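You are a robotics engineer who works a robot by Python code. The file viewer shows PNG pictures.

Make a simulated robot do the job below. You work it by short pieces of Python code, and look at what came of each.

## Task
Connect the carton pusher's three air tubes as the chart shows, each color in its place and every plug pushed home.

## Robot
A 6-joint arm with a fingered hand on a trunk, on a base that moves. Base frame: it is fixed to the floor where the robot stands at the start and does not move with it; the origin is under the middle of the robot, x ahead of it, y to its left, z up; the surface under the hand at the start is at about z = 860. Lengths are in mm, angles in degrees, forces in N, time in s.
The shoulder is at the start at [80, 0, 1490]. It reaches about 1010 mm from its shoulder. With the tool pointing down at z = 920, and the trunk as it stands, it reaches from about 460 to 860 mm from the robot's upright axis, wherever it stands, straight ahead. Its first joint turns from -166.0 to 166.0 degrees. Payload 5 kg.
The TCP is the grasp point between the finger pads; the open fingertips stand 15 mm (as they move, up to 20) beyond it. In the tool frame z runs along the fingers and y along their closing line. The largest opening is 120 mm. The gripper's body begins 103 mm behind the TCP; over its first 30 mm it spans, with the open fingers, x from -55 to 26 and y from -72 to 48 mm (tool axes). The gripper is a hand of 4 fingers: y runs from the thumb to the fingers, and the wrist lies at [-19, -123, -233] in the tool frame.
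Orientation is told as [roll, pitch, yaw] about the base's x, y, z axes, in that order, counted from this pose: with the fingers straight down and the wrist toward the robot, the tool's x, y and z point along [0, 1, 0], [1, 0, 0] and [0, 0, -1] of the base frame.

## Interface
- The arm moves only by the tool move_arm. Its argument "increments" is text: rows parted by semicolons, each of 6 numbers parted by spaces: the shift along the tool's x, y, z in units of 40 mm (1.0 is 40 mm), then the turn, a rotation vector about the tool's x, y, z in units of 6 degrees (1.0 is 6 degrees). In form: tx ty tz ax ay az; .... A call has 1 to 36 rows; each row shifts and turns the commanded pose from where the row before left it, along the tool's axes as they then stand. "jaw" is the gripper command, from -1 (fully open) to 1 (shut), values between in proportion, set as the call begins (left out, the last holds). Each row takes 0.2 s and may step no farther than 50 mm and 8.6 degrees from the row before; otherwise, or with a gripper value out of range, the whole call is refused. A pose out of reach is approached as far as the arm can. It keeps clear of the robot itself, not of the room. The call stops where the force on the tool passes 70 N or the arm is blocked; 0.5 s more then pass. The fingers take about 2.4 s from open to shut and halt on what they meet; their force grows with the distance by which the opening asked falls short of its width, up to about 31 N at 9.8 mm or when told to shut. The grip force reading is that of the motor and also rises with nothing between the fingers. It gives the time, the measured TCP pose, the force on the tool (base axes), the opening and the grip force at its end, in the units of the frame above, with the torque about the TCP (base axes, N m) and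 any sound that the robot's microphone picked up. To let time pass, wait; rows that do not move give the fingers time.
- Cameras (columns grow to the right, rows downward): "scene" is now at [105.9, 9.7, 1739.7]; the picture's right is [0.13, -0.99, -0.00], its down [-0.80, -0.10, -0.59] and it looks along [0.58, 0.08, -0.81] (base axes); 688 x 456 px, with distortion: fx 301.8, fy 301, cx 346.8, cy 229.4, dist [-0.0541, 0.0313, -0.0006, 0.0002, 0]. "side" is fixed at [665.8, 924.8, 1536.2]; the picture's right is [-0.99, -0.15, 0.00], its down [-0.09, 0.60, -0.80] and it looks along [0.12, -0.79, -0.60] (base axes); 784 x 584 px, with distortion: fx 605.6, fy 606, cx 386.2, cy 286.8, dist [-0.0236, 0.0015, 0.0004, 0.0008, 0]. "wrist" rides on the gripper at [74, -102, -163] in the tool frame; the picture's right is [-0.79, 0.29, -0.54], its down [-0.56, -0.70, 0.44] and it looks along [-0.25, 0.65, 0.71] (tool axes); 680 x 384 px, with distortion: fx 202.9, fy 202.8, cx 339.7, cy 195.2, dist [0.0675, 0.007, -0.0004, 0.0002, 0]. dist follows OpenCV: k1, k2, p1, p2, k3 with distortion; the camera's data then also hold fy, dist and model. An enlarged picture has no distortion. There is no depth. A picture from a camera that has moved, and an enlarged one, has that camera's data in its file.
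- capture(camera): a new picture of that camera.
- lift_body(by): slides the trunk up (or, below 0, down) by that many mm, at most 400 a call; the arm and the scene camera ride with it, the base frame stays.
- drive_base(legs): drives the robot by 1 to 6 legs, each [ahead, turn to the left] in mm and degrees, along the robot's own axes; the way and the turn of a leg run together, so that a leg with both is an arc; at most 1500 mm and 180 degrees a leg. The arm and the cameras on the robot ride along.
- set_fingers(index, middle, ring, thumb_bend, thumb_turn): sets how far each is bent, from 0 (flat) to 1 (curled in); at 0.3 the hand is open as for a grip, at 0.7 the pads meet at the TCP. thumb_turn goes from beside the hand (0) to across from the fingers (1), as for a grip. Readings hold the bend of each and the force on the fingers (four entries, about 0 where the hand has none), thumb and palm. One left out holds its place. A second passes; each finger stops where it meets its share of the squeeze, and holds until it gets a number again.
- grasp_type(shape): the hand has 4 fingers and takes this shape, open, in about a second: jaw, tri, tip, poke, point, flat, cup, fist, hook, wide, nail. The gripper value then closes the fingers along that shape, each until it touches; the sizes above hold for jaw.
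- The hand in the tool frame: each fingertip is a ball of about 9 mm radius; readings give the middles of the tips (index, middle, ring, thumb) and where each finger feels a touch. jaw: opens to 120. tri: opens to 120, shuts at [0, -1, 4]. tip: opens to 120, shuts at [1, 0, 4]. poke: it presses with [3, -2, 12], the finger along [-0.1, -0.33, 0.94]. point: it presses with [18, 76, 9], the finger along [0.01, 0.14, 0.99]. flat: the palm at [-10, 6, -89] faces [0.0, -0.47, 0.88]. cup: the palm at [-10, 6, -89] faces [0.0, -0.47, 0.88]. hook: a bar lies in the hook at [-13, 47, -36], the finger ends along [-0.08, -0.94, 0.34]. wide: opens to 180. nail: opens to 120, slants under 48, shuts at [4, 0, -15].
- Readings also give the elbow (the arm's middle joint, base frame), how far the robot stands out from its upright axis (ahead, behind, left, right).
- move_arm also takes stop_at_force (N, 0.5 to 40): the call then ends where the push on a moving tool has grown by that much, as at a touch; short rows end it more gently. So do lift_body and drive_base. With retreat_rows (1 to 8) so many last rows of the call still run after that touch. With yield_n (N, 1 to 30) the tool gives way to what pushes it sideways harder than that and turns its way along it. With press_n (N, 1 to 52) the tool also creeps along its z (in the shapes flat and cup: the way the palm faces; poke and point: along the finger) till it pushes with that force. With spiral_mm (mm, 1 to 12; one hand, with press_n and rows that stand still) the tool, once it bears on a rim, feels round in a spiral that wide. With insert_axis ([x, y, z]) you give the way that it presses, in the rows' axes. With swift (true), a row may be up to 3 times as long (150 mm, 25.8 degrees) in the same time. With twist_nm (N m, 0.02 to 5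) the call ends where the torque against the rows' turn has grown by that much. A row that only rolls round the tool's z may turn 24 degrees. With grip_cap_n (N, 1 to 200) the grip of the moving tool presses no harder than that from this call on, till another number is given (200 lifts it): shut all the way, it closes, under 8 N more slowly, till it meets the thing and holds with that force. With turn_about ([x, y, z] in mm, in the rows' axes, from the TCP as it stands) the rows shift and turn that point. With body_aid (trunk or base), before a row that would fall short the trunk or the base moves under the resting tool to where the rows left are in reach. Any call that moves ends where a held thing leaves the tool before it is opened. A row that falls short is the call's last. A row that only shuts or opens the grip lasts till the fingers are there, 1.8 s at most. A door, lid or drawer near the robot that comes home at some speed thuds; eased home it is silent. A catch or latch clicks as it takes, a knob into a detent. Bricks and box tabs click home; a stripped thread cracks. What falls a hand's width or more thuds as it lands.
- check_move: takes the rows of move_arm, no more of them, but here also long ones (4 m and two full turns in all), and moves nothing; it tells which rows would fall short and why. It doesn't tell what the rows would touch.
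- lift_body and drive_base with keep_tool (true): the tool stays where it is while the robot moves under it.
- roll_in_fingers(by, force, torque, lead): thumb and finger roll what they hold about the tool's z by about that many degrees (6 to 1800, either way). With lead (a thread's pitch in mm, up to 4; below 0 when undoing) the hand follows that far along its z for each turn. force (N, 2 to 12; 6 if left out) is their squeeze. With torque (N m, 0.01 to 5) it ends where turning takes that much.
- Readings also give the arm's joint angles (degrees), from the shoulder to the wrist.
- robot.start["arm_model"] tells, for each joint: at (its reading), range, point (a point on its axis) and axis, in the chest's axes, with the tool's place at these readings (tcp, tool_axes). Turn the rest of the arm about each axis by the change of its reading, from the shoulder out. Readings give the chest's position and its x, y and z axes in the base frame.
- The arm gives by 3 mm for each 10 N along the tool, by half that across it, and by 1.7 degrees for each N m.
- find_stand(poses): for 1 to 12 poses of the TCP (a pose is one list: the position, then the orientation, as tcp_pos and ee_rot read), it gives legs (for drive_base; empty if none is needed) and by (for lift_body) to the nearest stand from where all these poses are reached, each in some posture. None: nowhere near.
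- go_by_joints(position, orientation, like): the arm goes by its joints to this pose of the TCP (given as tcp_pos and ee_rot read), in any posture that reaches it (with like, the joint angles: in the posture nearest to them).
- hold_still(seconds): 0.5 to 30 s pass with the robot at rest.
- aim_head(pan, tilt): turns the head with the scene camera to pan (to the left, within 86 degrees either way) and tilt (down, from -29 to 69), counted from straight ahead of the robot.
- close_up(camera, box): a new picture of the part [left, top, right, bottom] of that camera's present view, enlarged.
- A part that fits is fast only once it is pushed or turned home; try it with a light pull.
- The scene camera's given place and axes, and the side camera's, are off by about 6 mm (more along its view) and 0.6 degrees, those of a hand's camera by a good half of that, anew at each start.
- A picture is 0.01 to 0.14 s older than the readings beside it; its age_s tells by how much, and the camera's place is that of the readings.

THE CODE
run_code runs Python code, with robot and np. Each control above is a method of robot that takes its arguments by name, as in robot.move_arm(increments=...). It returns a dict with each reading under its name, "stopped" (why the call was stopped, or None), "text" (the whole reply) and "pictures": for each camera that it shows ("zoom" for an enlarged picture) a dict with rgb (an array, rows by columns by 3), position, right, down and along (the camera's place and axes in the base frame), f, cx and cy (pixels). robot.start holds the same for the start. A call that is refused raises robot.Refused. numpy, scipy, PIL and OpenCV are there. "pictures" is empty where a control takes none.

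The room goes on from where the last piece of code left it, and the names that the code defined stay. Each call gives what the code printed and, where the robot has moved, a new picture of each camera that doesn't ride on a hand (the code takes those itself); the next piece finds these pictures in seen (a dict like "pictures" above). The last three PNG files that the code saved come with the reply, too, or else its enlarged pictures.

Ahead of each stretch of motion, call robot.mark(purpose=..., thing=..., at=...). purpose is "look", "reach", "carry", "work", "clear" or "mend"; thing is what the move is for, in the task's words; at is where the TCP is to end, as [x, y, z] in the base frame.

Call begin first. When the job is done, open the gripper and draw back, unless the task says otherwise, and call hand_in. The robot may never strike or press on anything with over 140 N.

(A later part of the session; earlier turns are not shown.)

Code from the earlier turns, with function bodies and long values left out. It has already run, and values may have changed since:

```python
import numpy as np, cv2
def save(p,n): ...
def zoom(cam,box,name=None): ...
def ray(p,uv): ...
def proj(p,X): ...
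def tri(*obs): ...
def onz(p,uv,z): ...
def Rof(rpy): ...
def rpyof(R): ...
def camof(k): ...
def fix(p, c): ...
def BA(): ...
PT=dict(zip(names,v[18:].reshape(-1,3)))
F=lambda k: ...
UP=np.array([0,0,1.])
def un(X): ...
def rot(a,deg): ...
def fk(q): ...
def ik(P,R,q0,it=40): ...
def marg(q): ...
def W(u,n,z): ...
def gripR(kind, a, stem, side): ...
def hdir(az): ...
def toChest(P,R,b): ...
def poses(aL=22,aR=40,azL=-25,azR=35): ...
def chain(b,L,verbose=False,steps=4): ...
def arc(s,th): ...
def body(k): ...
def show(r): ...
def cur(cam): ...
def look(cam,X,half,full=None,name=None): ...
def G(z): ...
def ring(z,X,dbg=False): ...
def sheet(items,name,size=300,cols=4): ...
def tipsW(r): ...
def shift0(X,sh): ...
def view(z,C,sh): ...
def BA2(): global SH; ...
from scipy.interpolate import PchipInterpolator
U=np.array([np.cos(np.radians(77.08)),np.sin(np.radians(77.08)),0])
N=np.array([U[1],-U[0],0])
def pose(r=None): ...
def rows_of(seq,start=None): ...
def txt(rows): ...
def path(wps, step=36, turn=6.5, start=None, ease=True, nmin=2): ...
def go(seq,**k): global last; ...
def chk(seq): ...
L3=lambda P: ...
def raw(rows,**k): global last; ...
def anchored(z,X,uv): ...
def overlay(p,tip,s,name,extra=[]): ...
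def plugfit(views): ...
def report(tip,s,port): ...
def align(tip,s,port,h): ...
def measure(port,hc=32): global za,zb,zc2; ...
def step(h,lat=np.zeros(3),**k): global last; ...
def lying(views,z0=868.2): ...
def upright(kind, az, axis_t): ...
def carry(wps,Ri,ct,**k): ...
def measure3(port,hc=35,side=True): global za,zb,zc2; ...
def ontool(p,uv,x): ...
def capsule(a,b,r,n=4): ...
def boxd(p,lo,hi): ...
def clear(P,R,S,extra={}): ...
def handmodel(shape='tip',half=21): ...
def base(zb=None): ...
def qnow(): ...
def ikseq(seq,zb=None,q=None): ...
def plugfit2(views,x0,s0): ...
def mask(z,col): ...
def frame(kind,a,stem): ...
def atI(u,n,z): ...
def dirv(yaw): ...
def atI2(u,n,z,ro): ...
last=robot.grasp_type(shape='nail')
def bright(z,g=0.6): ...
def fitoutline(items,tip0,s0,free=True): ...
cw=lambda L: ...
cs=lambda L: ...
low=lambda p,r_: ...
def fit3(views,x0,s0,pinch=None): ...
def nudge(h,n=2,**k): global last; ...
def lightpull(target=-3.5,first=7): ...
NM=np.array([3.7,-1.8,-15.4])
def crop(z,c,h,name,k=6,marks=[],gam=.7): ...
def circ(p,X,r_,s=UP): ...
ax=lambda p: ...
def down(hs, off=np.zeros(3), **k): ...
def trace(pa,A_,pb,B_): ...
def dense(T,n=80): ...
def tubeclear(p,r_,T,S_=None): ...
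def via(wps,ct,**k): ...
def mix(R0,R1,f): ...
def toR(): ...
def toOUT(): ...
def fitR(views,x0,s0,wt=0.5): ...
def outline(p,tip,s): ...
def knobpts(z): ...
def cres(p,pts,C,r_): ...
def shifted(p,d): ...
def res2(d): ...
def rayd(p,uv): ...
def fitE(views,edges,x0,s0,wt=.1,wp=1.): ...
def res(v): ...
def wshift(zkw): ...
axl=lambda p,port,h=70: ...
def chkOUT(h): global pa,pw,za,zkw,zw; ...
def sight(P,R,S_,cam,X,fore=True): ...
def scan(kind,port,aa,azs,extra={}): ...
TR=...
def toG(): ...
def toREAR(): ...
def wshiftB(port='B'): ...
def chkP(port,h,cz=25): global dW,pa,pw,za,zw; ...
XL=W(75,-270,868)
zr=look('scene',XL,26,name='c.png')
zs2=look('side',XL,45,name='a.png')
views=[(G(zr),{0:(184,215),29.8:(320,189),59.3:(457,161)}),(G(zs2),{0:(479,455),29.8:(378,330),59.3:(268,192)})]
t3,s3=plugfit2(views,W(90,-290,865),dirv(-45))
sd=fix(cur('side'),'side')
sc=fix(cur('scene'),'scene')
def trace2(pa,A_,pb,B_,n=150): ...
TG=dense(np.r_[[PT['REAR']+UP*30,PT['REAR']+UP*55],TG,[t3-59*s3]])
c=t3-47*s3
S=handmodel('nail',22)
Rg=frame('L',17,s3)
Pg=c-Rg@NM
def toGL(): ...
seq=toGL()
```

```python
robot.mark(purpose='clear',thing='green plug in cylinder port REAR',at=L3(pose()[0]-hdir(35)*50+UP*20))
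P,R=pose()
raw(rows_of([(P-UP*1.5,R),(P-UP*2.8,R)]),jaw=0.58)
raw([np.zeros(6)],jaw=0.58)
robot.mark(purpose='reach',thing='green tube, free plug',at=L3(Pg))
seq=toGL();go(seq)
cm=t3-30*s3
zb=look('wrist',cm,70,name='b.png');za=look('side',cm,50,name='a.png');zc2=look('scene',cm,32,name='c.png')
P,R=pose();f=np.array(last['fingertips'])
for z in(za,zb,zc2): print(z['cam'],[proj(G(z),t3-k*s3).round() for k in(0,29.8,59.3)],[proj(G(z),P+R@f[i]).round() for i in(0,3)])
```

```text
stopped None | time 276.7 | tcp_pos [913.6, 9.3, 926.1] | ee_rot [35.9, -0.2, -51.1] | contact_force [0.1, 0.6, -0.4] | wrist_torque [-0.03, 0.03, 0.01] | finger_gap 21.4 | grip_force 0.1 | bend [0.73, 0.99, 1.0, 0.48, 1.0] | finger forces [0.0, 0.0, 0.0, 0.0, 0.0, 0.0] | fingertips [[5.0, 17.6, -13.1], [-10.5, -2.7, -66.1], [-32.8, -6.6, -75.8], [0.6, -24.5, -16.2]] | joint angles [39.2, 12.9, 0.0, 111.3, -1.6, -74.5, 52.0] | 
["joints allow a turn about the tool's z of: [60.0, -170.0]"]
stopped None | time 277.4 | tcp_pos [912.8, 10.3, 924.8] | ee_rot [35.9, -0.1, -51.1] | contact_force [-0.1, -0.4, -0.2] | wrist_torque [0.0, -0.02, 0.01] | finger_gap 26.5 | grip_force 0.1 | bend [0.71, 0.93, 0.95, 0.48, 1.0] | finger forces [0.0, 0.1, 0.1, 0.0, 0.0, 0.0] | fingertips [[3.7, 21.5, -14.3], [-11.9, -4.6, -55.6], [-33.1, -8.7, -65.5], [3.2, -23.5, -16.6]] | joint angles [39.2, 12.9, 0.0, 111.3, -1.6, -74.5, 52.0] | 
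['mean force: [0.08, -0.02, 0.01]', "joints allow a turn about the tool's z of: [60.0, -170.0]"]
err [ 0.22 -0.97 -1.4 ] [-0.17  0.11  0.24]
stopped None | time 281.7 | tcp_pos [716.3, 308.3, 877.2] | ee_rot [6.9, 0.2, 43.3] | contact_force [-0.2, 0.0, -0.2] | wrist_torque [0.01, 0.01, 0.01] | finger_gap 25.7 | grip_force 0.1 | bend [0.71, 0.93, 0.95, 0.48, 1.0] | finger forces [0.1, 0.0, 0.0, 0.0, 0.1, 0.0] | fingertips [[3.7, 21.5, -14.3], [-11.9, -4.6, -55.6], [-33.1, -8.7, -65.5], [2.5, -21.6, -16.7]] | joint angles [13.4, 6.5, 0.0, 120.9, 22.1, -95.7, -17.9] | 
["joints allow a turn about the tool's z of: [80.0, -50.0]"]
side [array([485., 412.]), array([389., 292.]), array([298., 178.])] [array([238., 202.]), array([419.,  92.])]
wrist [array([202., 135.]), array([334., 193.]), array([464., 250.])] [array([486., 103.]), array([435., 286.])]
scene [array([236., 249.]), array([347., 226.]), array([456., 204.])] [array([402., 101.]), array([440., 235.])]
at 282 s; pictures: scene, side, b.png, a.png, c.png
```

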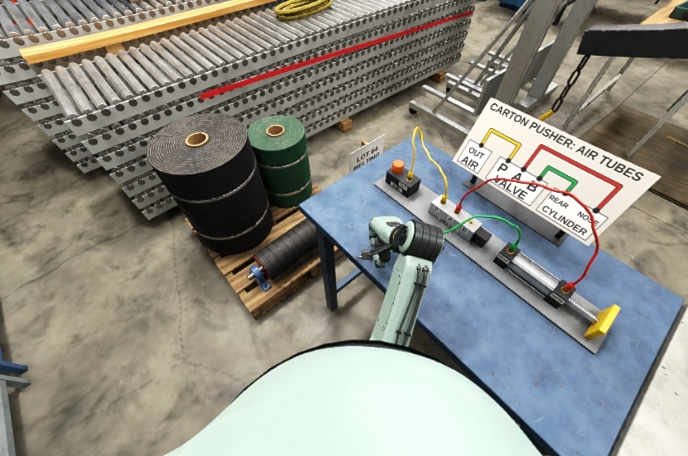

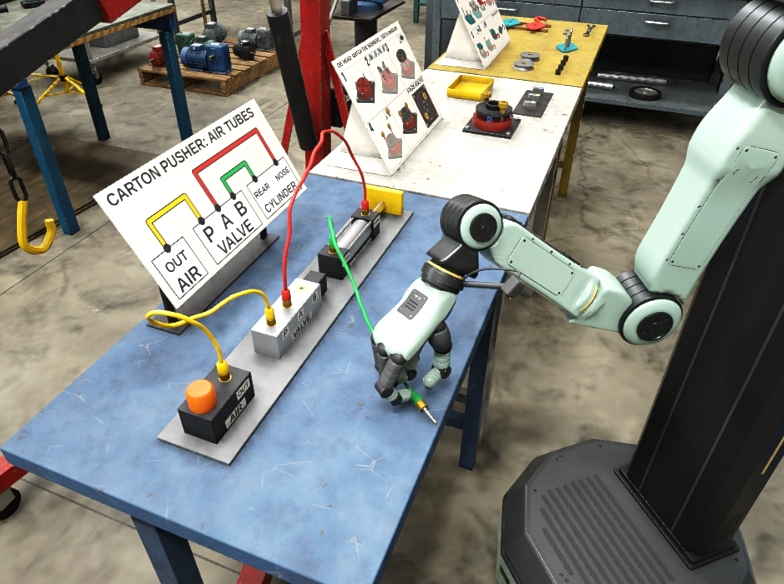

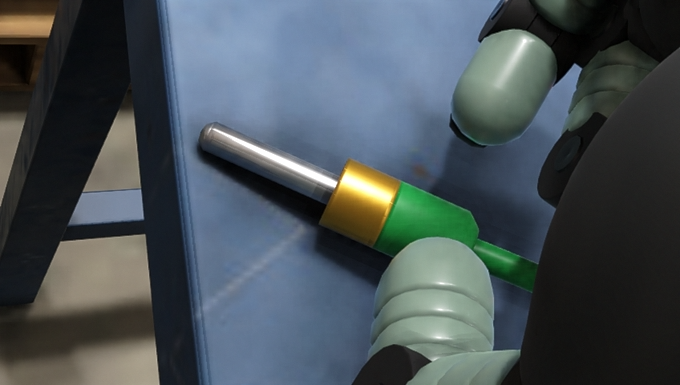

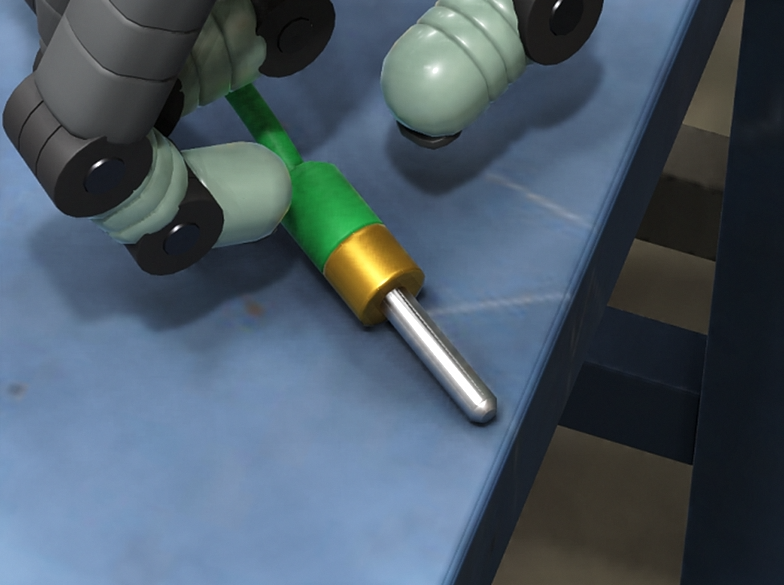

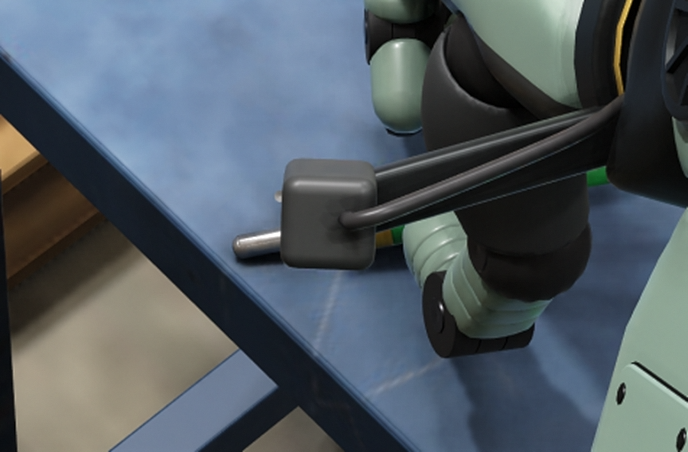

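```python
Pm,Rm=pose();Pt,Rt=seq[-1];st0=((Pm+Pt)/2,Rt)
Pg=t3-47.5*s3-Rg@NM
seq=[(Pg+UP*h,Rg) for h in(13,8,4.5,2.2,.8,-.2,-1,-1.8,-2.6,-3.4,-4.2,-5,-5.8)]
raw(rows_of(seq,st0),stop_at_force=2.5)
P,R=pose();print('pinch',un(P+R@NM),un(c),last.get('touch'))
dn=R.T@-UP
raw([np.zeros(6)]*5,jaw=1,grip_cap_n=8,press_n=3,insert_axis=[float(x) for x in dn])
zb=look('wrist',cm,70,name='b.png');za=look('side',cm,50,name='a.png')
```

```text
stopped stopped in row 13: the force on the tool changed by as much as was asked; the commanded pose now lies on the row's line, as far along as the tool got | time 285.1 | tcp_pos [715.9, 308.5, 854.0] | ee_rot [7.0, -0.1, 43.2] | contact_force [0.2, 0.3, 1.0] | wrist_torque [0.01, -0.02, 0.01] | finger_gap 25.6 | grip_force 0.2 | bend [0.71, 0.93, 0.95, 0.48, 1.0] | finger forces [0.7, 0.1, 0.0, 0.0, 0.2, 0.0] | fingertips [[3.7, 21.5, -14.3], [-11.9, -4.6, -55.6], [-33.1, -8.7, -65.5], [2.2, -23.2, -16.8]] | joint angles [13.4, 4.7, 0.0, 118.3, 22.0, -91.5, -19.4] | 
['touch: [[4.9, 20.3, -5.0], -, -, -]', "joints allow a turn about the tool's z of: [80.0, -60.0]", "stopped in row 13: the force on the tool changed by as much as was asked; the commanded pose now lies on the row's line, as far along as the tool got"]
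pinch [  74.47 -255.54  869.73] [  75.3  -255.54  872.33] [[4.9, 20.3, -5.0], None, None, None]
stopped None | time 287.4 | tcp_pos [716.0, 308.4, 854.2] | ee_rot [7.0, -0.2, 43.2] | contact_force [1.4, 1.6, 3.6] | wrist_torque [0.04, -0.05, -0.01] | finger_gap 9.6 | grip_force 7.4 | bend [0.74, 1.0, 1.0, 0.48, 1.0] | finger forces [9.9, 0.0, 0.1, 0.1, 7.3, 0.0] | fingertips [[5.3, 12.1, -15.0], [-11.9, -2.8, -69.3], [-33.1, -5.9, -77.0], [2.8, -16.8, -17.3]] | joint angles [13.3, 4.6, 0.0, 118.3, 22.0, -91.3, -19.4] | 
['mean force: [0.63, 0.85, 2.57]', 'touch: [[5.1, 7.3, -11.9], -, -, [3.6, -8.6, -15.9]]', "joints allow a turn about the tool's z of: [80.0, -60.0]"]
at 287 s; pictures: scene, side, b.png, a.png
```

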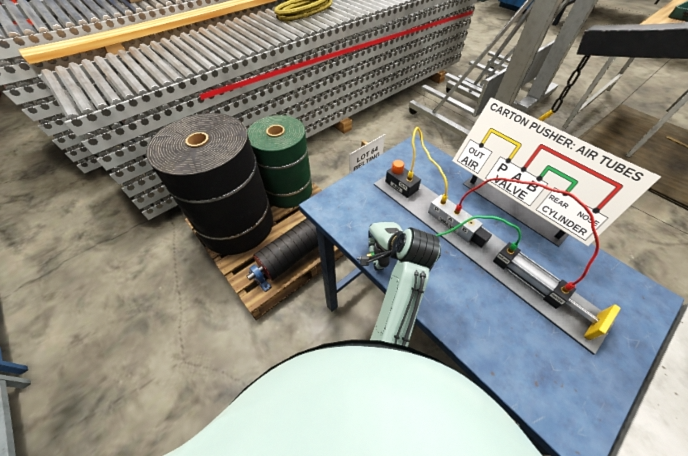

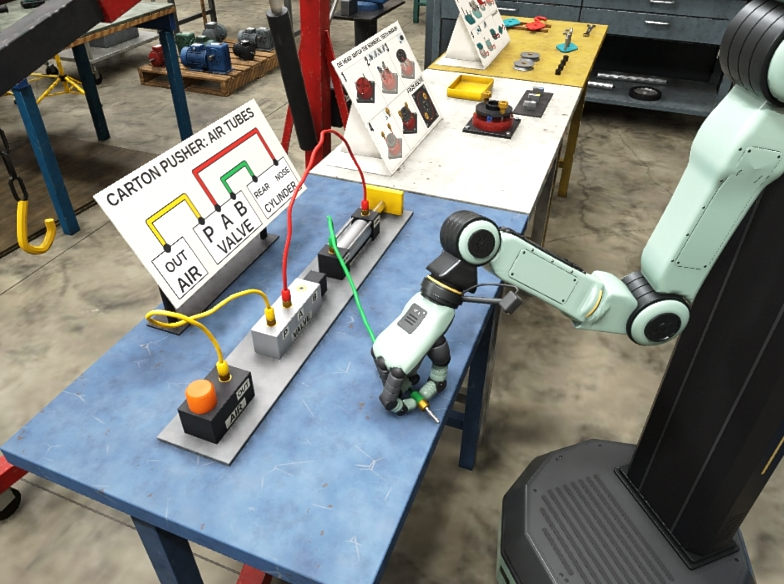

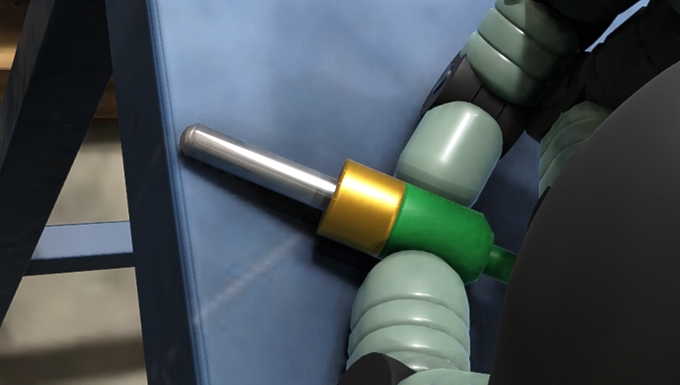

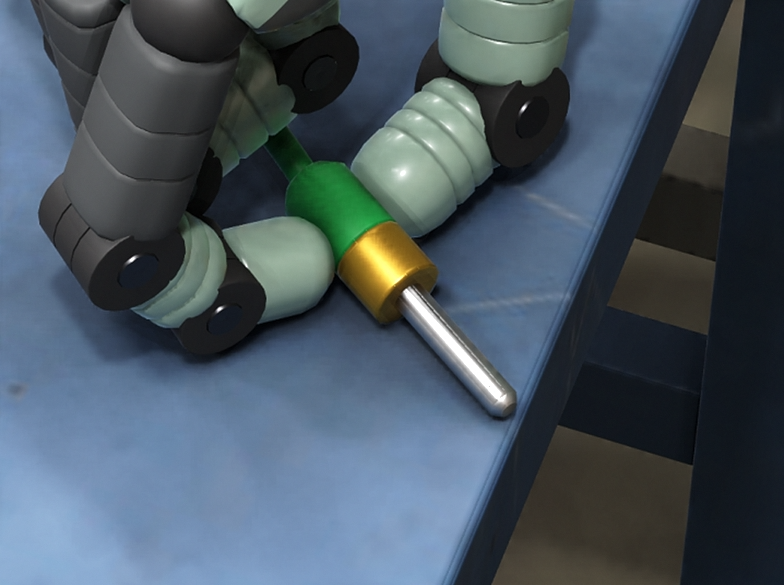

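```python
robot.mark(purpose='carry',thing='green tube, free plug, to valve port B',at=L3(PT['B']+UP*62))
P,R=pose()
go([(P+UP*h-dirv(-56)*d,R) for h,d in((4,0),(10,0),(18,2))])
c1=P+R@NM;Ri0=gripR('L',17,-UP,hdir(30))
seq=via([(c1+UP*42-dirv(-56)*22,mix(R,Ri0,.08))],NM,step=12)
go(seq,jaw=1,grip_cap_n=22)
P,R=pose();cc=P+R@NM+s3*14
zb=look('wrist',cc,62,name='b.png');za=look('side',cc,48,name='a.png')
```

```text
err [ 0.03  0.46 -3.1 ] [0. 0. 0.]
stopped None | time 288.4 | tcp_pos [717.4, 307.4, 869.1] | ee_rot [7.0, -0.2, 43.2] | contact_force [0.1, -0.4, 0.0] | wrist_torque [-0.01, -0.05, 0.02] | finger_gap 9.0 | grip_force 7.6 | bend [0.74, 1.0, 1.0, 0.48, 1.0] | finger forces [6.8, 0.0, 0.0, 0.0, 6.7, 0.0] | fingertips [[5.0, 11.6, -14.1], [-11.9, -2.8, -69.3], [-33.5, -4.8, -76.5], [2.8, -16.8, -17.3]] | joint angles [13.4, 5.7, 0.0, 120.0, 22.1, -94.0, -18.5] | 
['touch: [[5.3, 5.6, -14.9], -, -, [2.4, -9.4, -17.8]]', "joints allow a turn about the tool's z of: [80.0, -60.0]"]
err [ 0.51 -0.02 -0.1 ] [-0.01  0.44 -0.18]
stopped None | time 289.9 | tcp_pos [733.3, 292.1, 896.5] | ee_rot [1.5, -3.2, 47.4] | contact_force [-1.0, 0.0, -0.4] | wrist_torque [0.01, 0.02, -0.04] | finger_gap 6.5 | grip_force 22.1 | bend [0.75, 1.0, 1.0, 0.48, 1.0] | finger forces [19.9, 0.0, 0.0, 0.1, 19.9, 0.1] | fingertips [[8.7, 10.9, -13.7], [-11.9, -2.8, -69.3], [-32.9, -5.2, -78.3], [2.0, -15.1, -16.4]] | joint angles [15.5, 7.1, 0.0, 122.9, 22.8, -95.3, -25.1] | 
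['touch: [[7.0, 5.2, -15.1], -, -, [2.7, -8.4, -17.1]]', "joints allow a turn about the tool's z of: [90.0, -50.0]"]
at 290 s; pictures: scene, side, b.png, a.png
```

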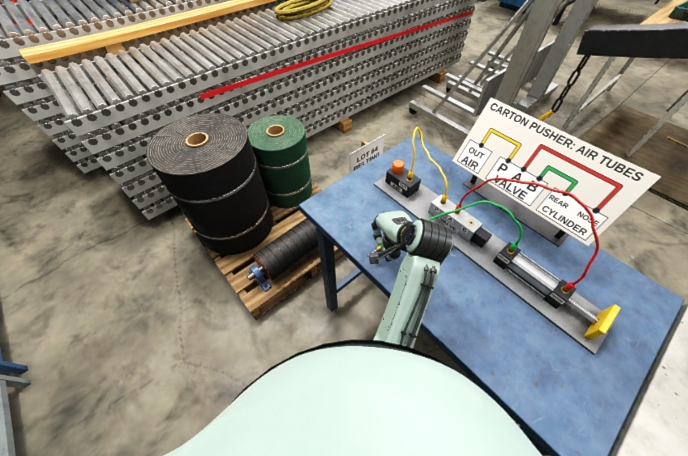

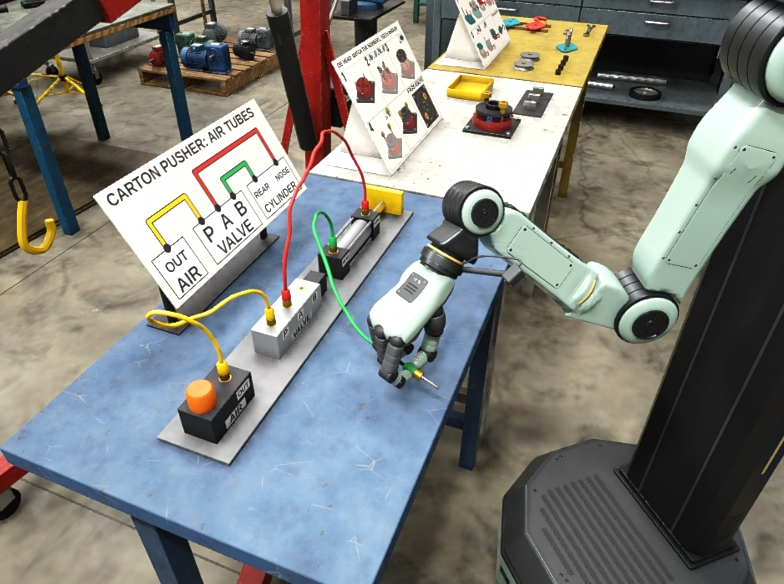

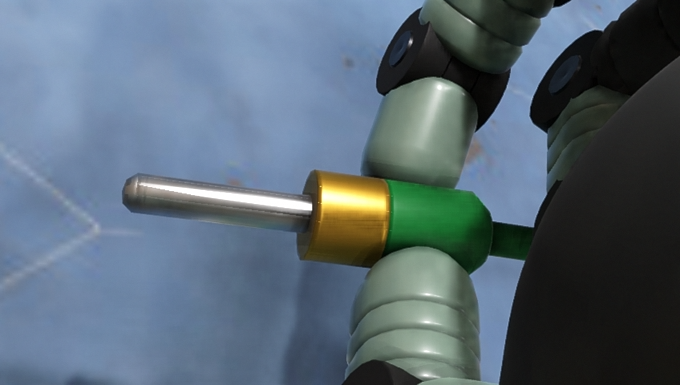

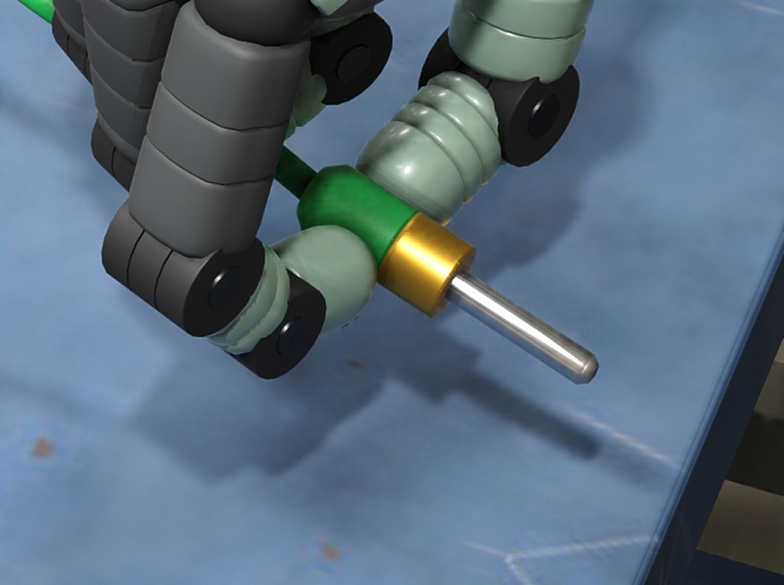

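```python
P,R=pose()
tip,s=plugfit2([(G(zb),{0:(125,194),29.8:(312,214),59.3:(491,238)}),(G(za),{0:(592,371),29.8:(451,284),59.3:(311,190)})],P+R@NM+s3*46,s3)
tt=R.T@(tip-P);axt=R.T@s;print(tt,axt,np.degrees(np.arctan2(axt[2],axt[0])),np.degrees(np.arcsin(axt[1])),'pinch dist',(tt-NM)@axt)
S=handmodel('nail',13)
Ri=gripR('L',15,-UP,hdir(28))
seq=via([(W(28,-190,950),mix(R,Ri,.28)),(W(-22,-125,985),mix(R,Ri,.7))],NM,step=26,turn=5.5);chk(seq)
for p,r_ in seq[::2]+[seq[-1]]: print(un(p+r_@tt).round(),un(p+r_@NM).round(),un(p+r_@[74,-102,-163]).round(),low(p,r_),{k:v for k,v in clear(p,r_,S).items() if v<60},tubeclear(p,r_,TR))
print(np.array([q for q,e in ikseq(seq)])[::3])
```

```text
res [-0.3  0.  -0.7  0.2 -2.5 -0.6 -1.1 -0.3 -0.9 -1.4 -0.1 -0.7]
[ 49.11 -19.26  -6.94] [ 0.91 -0.33  0.26] 16.094107186458206 -19.407502258746117 pinch dist 49.16158017142782
14 every row is in reach
fingertips at the last pose, as now bent (base frame): [[816.0, 199.0, 983.0], [785.0, 178.0, 1030.0], [790.0, 172.0, 1052.0], [819.0, 172.0, 987.0]]
[  67. -281.  905.] [  60. -233.  915.] [  -3. -347. 1056.] 905.1 {} 168.5
[  50. -263.  914.] [  47. -216.  930.] [ -24. -343. 1054.] 918.3 {} 162.9
[  32. -241.  922.] [  33. -197.  945.] [ -50. -335. 1049.] 931.6 {} 149.2
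[  14. -218.  927.] [  20. -179.  957.] [ -76. -323. 1039.] 942.8 {} 137.6
[  -3. -194.  933.] [   6. -161.  968.] [-103. -307. 1028.] 953.2 {} 127.9
[ -20. -169.  937.] [  -8. -143.  977.] [-130. -286. 1015.] 962.5 {} 119.4
[ -34. -147.  941.] [ -20. -128.  984.] [-153. -265. 1003.] 969.5 {} 111.3
[ -37. -143.  941.] [ -22. -125.  985.] [-157. -260. 1001.] 970.8 {} 109.7
[[ 16.   7. 123.  23. -95. -27.]
 [ 19.   7. 125.  25. -91. -41.]
 [ 24.   6. 127.  30. -87. -58.]
 [ 30.   6. 126.  38. -82. -77.]
 [ 35.   5. 123.  48. -79. -96.]]
at 290 s; pictures: scene, side
```

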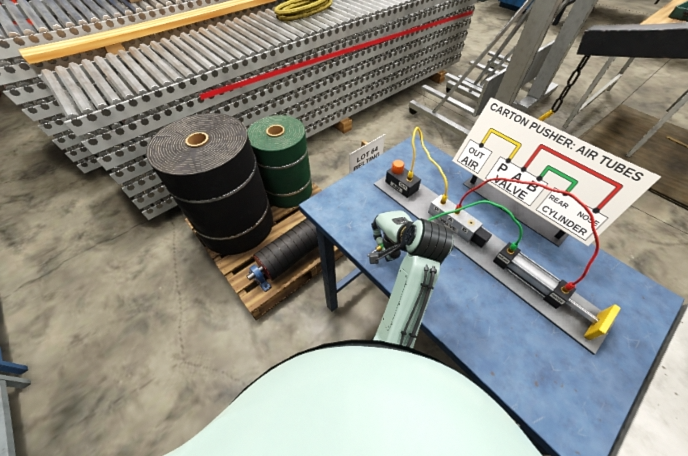

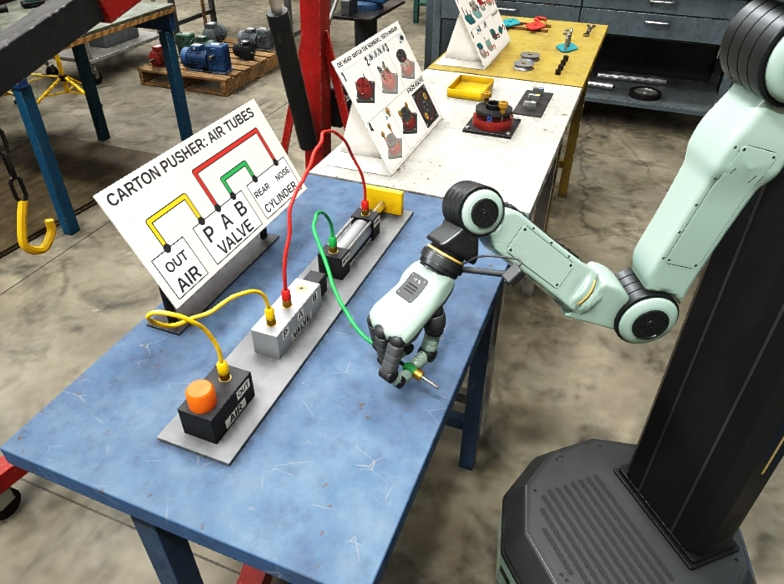

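```python
go(seq,jaw=1,grip_cap_n=11)
P,R=pose();cc=P+R@(NM+[16,-3,4])
zb=look('wrist',cc,62,name='b.png');za=look('side',cc,48,name='a.png')
```

```text
err [0.41 1.29 0.21] [-0.24 -0.46 -0.01]
stopped None | time 293.0 | tcp_pos [834.0, 189.2, 979.3] | ee_rot [-53.6, -9.1, 89.2] | contact_force [-0.7, -0.6, -0.3] | wrist_torque [-0.02, -0.04, -0.02] | finger_gap 7.2 | grip_force 11.1 | bend [0.74, 1.0, 1.0, 0.48, 1.0] | finger forces [11.2, 0.0, 0.1, 0.0, 11.1, 0.0] | fingertips [[4.7, 11.8, -13.1], [-11.9, -2.8, -69.3], [-32.9, -5.2, -78.3], [4.0, -16.7, -16.0]] | joint angles [35.6, 5.2, 0.0, 123.6, 49.0, -78.3, -98.4] | 
['touch: [[4.7, 5.6, -15.0], -, -, [4.3, -9.5, -16.1]]', "joints allow a turn about the tool's z of: [60.0, -60.0]"]
at 293 s; pictures: scene, side, b.png, a.png
```

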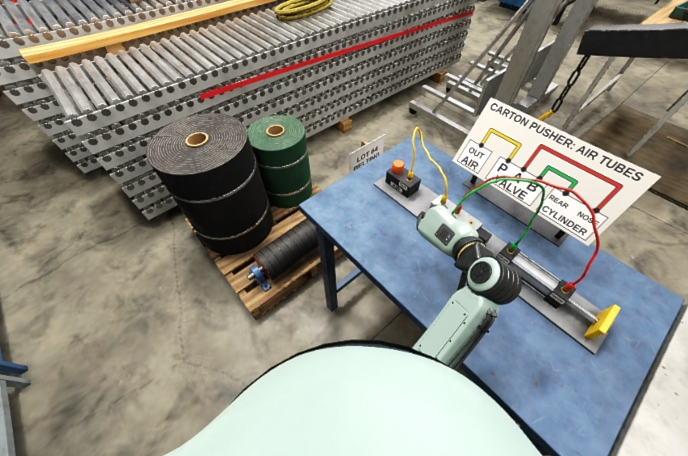

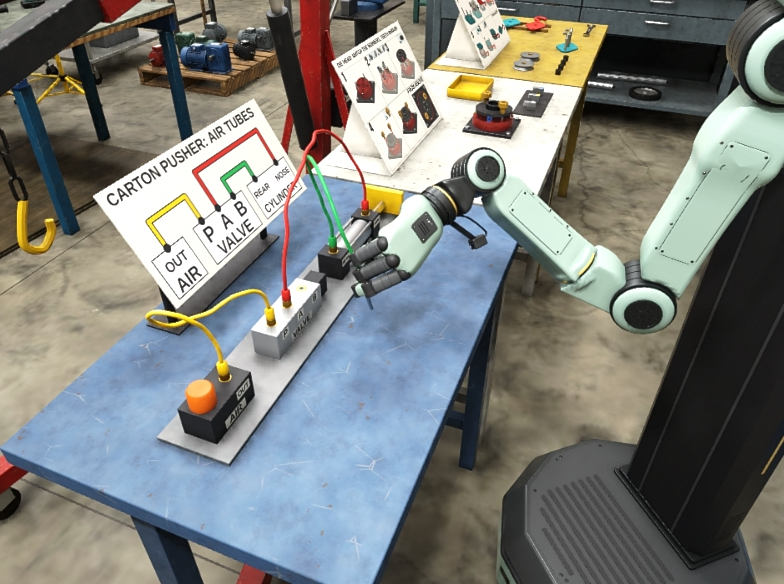

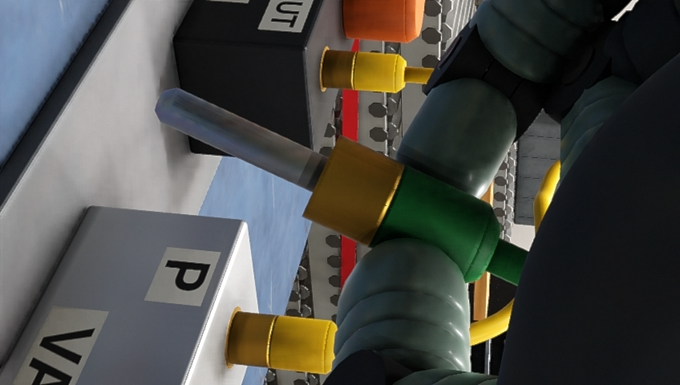

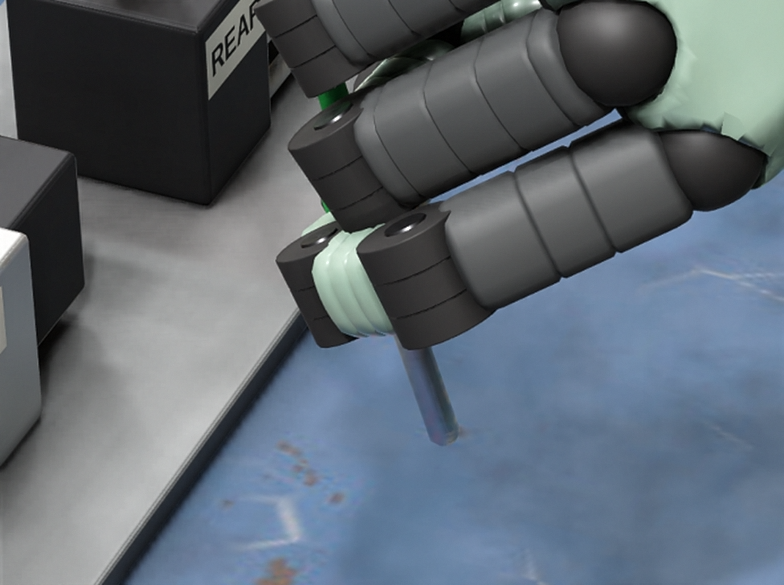

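```python
P,R=pose();pb=G(zb);pa=G(za)
tip,s=fitE([(pb,{0:(160,104),29.8:(323,178),59.3:(495,255)}),(pa,{0:(444,440)})],[(pa,3,[(399,348),(430,436),(429,348),(458,430)])],P+R@[48,-2,0],R@[.96,0,.28],wt=.5)
tt=R.T@(tip-P);axt=R.T@s;print(tt,axt,np.degrees(np.arctan2(axt[2],axt[0])),np.degrees(np.arcsin(axt[1])),'pinch dist',(tt-NM)@axt)
Ri=upright('L',30,axt)
def toB():
    P,R=pose();ce=PT['B']+UP*16-Ri@(tt-NM)
    return via([(W(-52,-62,993),mix(R,Ri,.65)),(ce+UP*7-N*12-U*3,Ri),(ce,Ri)],NM,step=22,turn=5)
seq=toB();chk(seq)
ex={'REARplug':((-183,-8,918),(-167,8,990)),'plate':((-450,-60,860),(274,60,868)),'Aplug':((-8,-8,918),(8,8,950))}
for p,r_ in seq+[(seq[-1][0]-UP*46,Ri)]: print(un(p+r_@tt).round(),un(p+r_@[74,-102,-163]).round(),low(p,r_),{k:v for k,v in clear(p,r_,S,ex).items() if v<40},tubeclear(p,r_,TR))
print(np.array([q for q,e in ikseq(seq)])[::3])
```

```text
res [ 0.5  0.1  0.6  0.1 -1.4 -0.7  0.2 -0.6 -0.5 -0.3 -0.  -0.2 -0.9  0.6
  0.4]
[50.81 -3.38 -3.17] [0.96 0.01 0.29] 16.63016768245683 0.6406209871525432 pinch dist 48.62269390780145
9 every row is in reach
fingertips at the last pose, as now bent (base frame): [[932.0, 146.0, 982.0], [890.0, 117.0, 1015.0], [888.0, 115.0, 1037.0], [939.0, 118.0, 984.0]]
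[ -24. -138.  941.] [-162. -253.  999.] 972.5 {} 106.5
[ -33. -125.  943.] [-176. -238.  995.] 975.5 {} 98.6
[ -43. -106.  945.] [-191. -216.  991.] 972.7 {} 85.5
[-50. -87. 945.] [-203. -192.  986.] 967.3 {} 72.2
[-54. -66. 945.] [-211. -167.  980.] 961.0 {} 58.7
[-55. -44. 944.] [-215. -140.  974.] 955.2 {} 43.6
[-54. -20. 942.] [-218. -111.  969.] 949.6 {} 29.9
[-51.  -6. 939.] [-217.  -95.  964.] 944.9 {'Aplug': 35.5} 18.2
[-50.  -0. 935.] [-215.  -89.  959.] 940.5 {'Aplug': 29.0} 12.7
[-50.  -0. 889.] [-215.  -89.  913.] 894.5 {'valve': 8.5, 'REARplug': 33.6, 'plate': 36.3, 'Aplug': 8.9} 17.3
[[  36.    6.  122.   51.  -78. -101.]
 [  42.   11.  113.   61.  -80. -119.]
 [  44.   18.   99.   68.  -80. -138.]]
at 293 s; pictures: scene, side
```

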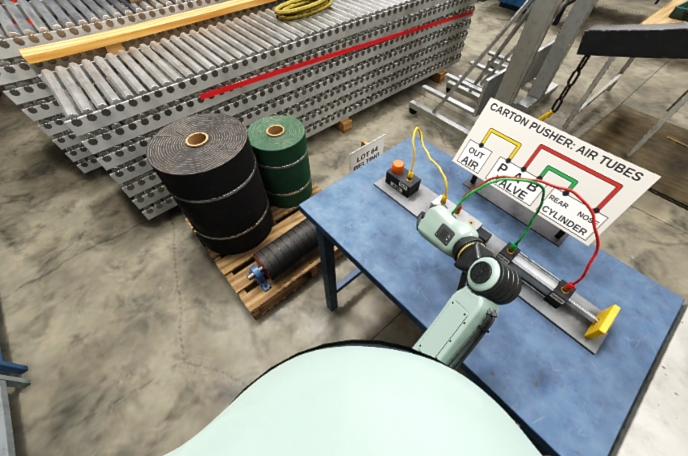

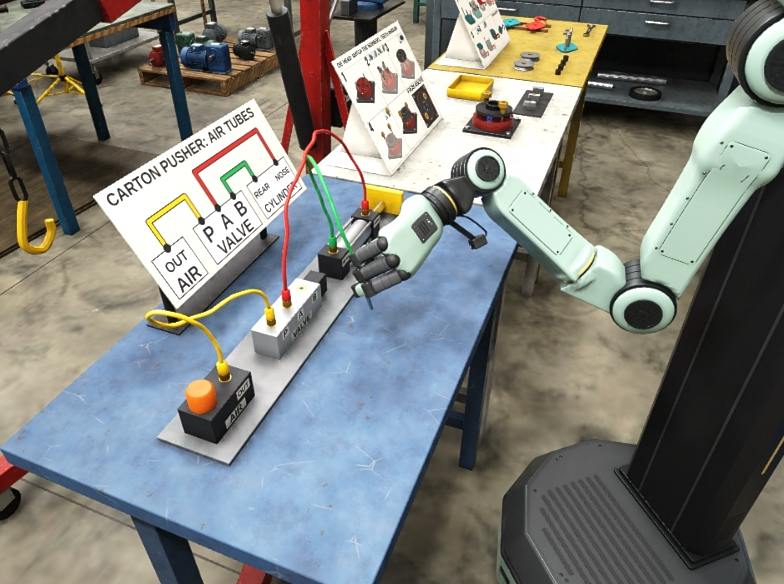

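```python
go(seq)
za=look('side',PT['B']+UP*28,36,name='a.png');zw=look('wrist',PT['B']+UP*36,60,name='b.png')
print(proj(G(za),PT['B']),proj(G(zw),PT['B']),ring(za,PT['B']),ring(zw,PT['B']))
```

```text
err [-0.27 -0.35  0.15] [ 0.02  0.08 -0.08]
stopped None | time 295.3 | tcp_pos [949.9, 138.7, 982.7] | ee_rot [-73.3, 0.6, 107.0] | contact_force [-0.1, 1.0, 0.2] | wrist_torque [-0.01, 0.01, 0.01] | finger_gap 7.2 | grip_force 11.6 | bend [0.74, 1.0, 1.0, 0.48, 1.0] | finger forces [11.2, 0.1, 0.1, 0.0, 11.1, 0.0] | fingertips [[4.7, 11.8, -13.1], [-11.9, -2.8, -69.3], [-32.9, -5.2, -78.3], [3.6, -16.0, -16.7]] | joint angles [43.7, 20.2, 0.0, 94.5, 69.2, -78.9, -141.2] | 
['touch: [[5.6, 4.8, -14.3], -, -, [3.1, -9.1, -16.6]]', "joints allow a turn about the tool's z of: [110.0, -60.0]"]
[407.54 436.69] [130.58 102.34] (array([407.18, 436.41]), array([10.32, 17.56])) (array([123.68, 111.83]), array([ 4.27, 18.  ]))
at 295 s; pictures: scene, side, a.png, b.png
```

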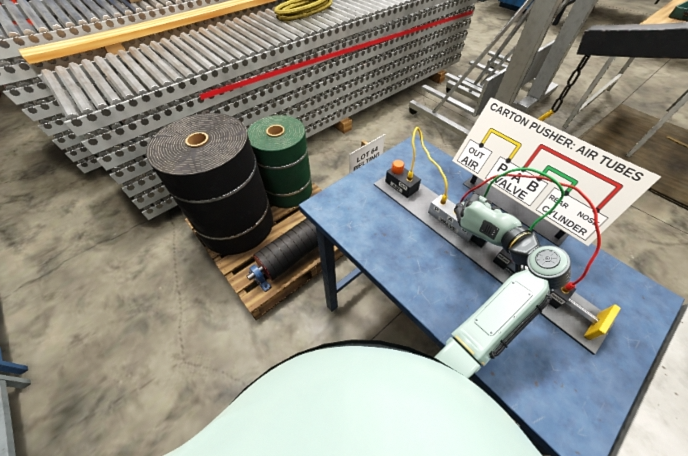

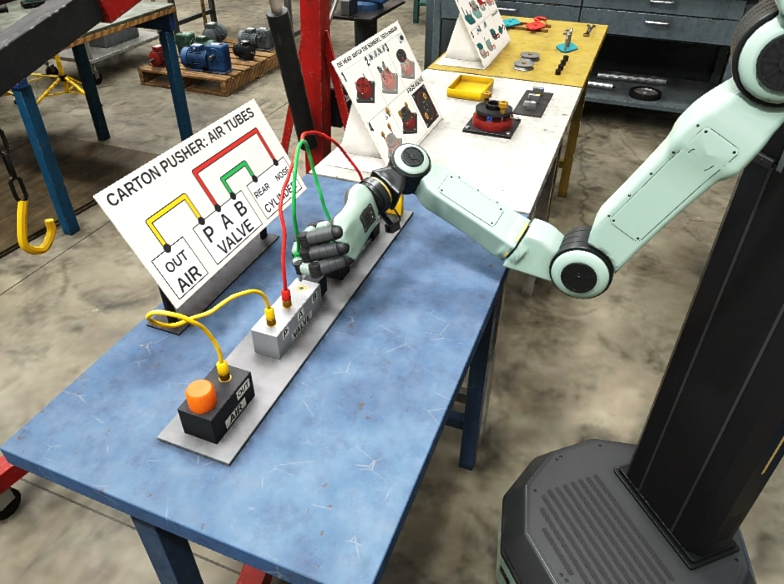

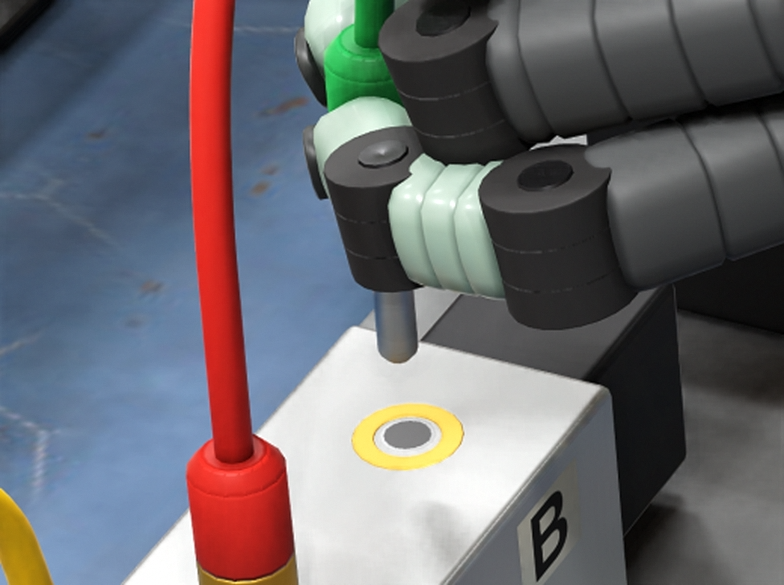

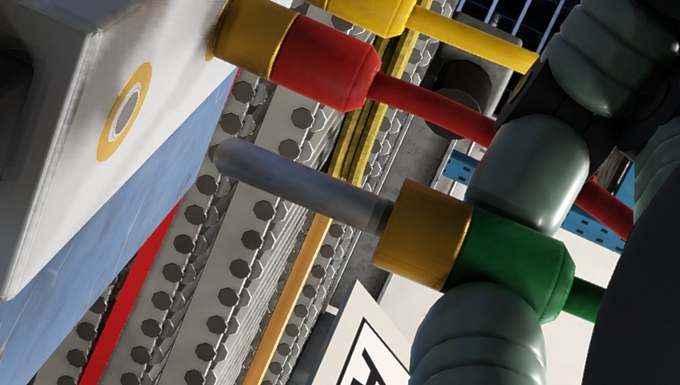

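```python
pa=anchored(za,PT['B'],(407.3,436.5));pw=anchored(zw,PT['B'],(124,111.8))
tip,s=fitE([(pw,{0:(213,154),29.8:(394,220),59.3:(572,296)}),(pa,{0:(398,355.5),59.3:(374,40)})],[(pa,3,[(374,296),(378,350),(414,296),(418,348)]),(pa,7.6,[(326,62),(328,100)])],PT['B']+UP*16,-UP,wt=.1,wp=.7)
report(tip,s,'B')
crop(za,(390,250),220,'a.png',k=2,marks=outline(pa,tip,s)+[circ(pa,PT['B'],9)],gam=.7)
crop(zw,(340,192),260,'b.png',k=2,marks=outline(pw,tip,s)+[circ(pw,PT['B'],9)],gam=.6)
```

```text
res [ 1.  -0.  -0.1  0.4 -1.3 -0.6  0.  -0.5  0.1 -0.   0.1  0.1  0.1  0.1
 -0.   0.1 -0.   0.2 -0. ]
tip-port u,n,z [ 0.37 -0.12 17.03] lean u,n deg [-0.75  1.93] tool tip [49.84 -2.81 -2.94] tool axis [ 0.95 -0.02  0.31]
at 295 s; pictures: a.png, b.png
```

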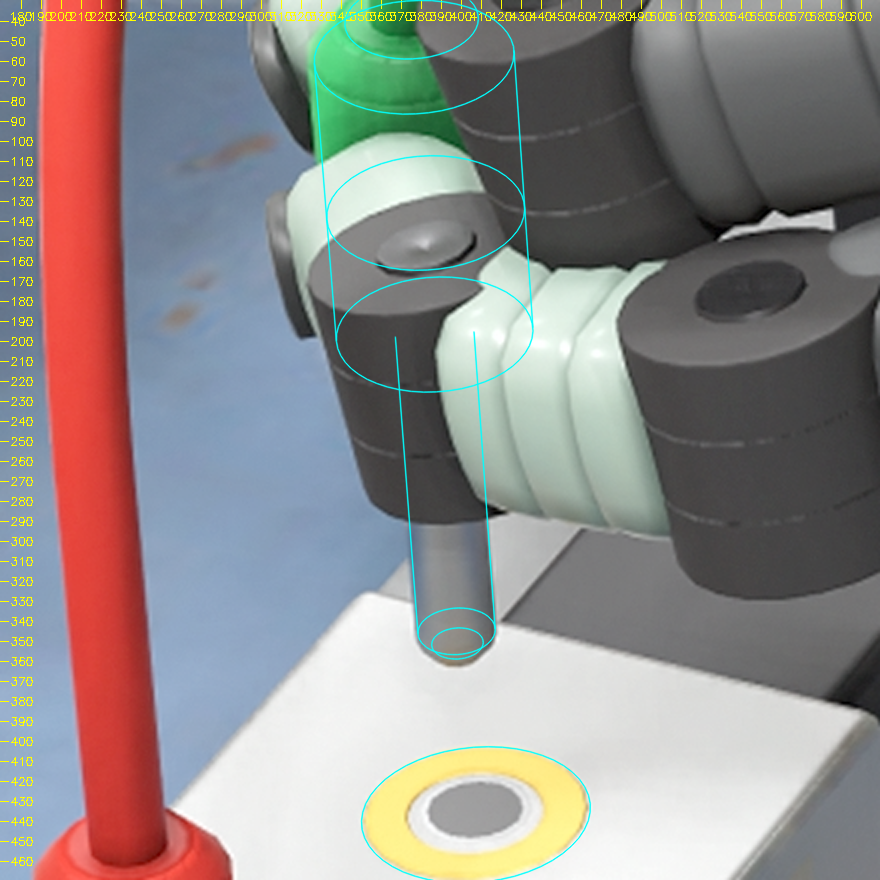

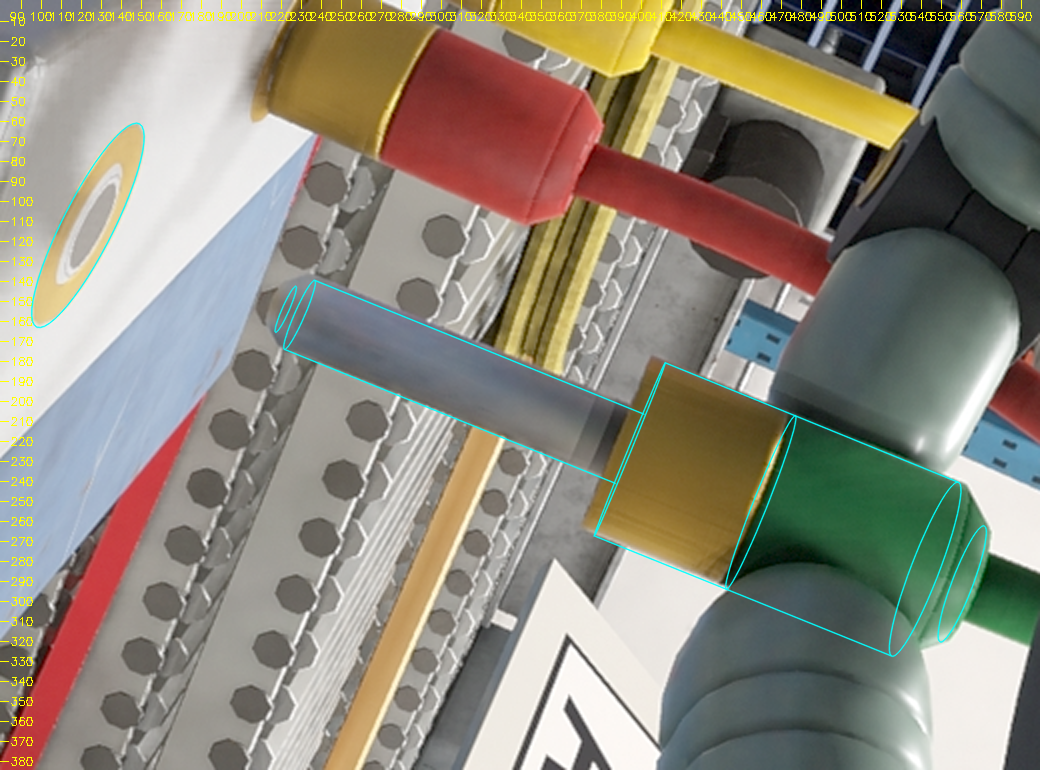

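```python
tip=tip-UP*.7
Pn,Rn=align(tip,s,'B',2.6)
go(path([(Pn+UP*4,Rn),(Pn,Rn)],step=6,turn=2.5))
def chkB(h):
    global za,zw,pa,pw
    za=look('side',PT['B']+UP*20,36);zw=look('wrist',PT['B']+UP*25,57)
    pa=anchored(za,PT['B'],proj(G(za),PT['B'])+[-.3,-.2]);r_=ring(zw,PT['B']);print(r_,proj(G(zw),PT['B']))
    pw=anchored(zw,PT['B'],r_[0]) if r_ is not None and 16<r_[1][1]<20 else G(zw);t0=PT['B']+UP*h
    crop(za,proj(pa,t0)-[0,15],70,'a.png',k=5,marks=outline(pa,t0,-UP)+[circ(pa,PT['B'],9)],gam=.8)
    crop(zw,proj(pw,t0)+[40,15],100,'b.png',k=4,marks=outline(pw,t0,-UP)+[circ(pw,PT['B'],9)],gam=.7)
chkB(2.6)
```

```text
err [ 1.95 -0.35  0.56] [ 0.07 -0.29  0.1 ]
stopped None | time 296.5 | tcp_pos [953.3, 137.0, 969.2] | ee_rot [-72.3, -1.0, 107.1] | contact_force [0.6, 0.1, -0.5] | wrist_torque [0.04, -0.01, -0.03] | finger_gap 7.2 | grip_force 11.0 | bend [0.74, 1.0, 1.0, 0.48, 1.0] | finger forces [11.4, 0.0, 0.0, 0.0, 11.2, 0.1] | fingertips [[4.7, 11.8, -13.1], [-11.9, -2.8, -69.3], [-32.9, -5.2, -78.3], [3.6, -16.0, -16.7]] | joint angles [43.9, 20.4, 0.0, 92.0, 70.1, -78.6, -141.7] | 
['touch: [[4.8, 5.3, -15.5], -, -, [2.9, -9.2, -16.8]]', "joints allow a turn about the tool's z of: [110.0, -60.0]"]
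(array([181.65, 140.94]), array([ 3.09, 18.08])) [188.17 131.11]
at 297 s; pictures: scene, side, a.png, b.png
```

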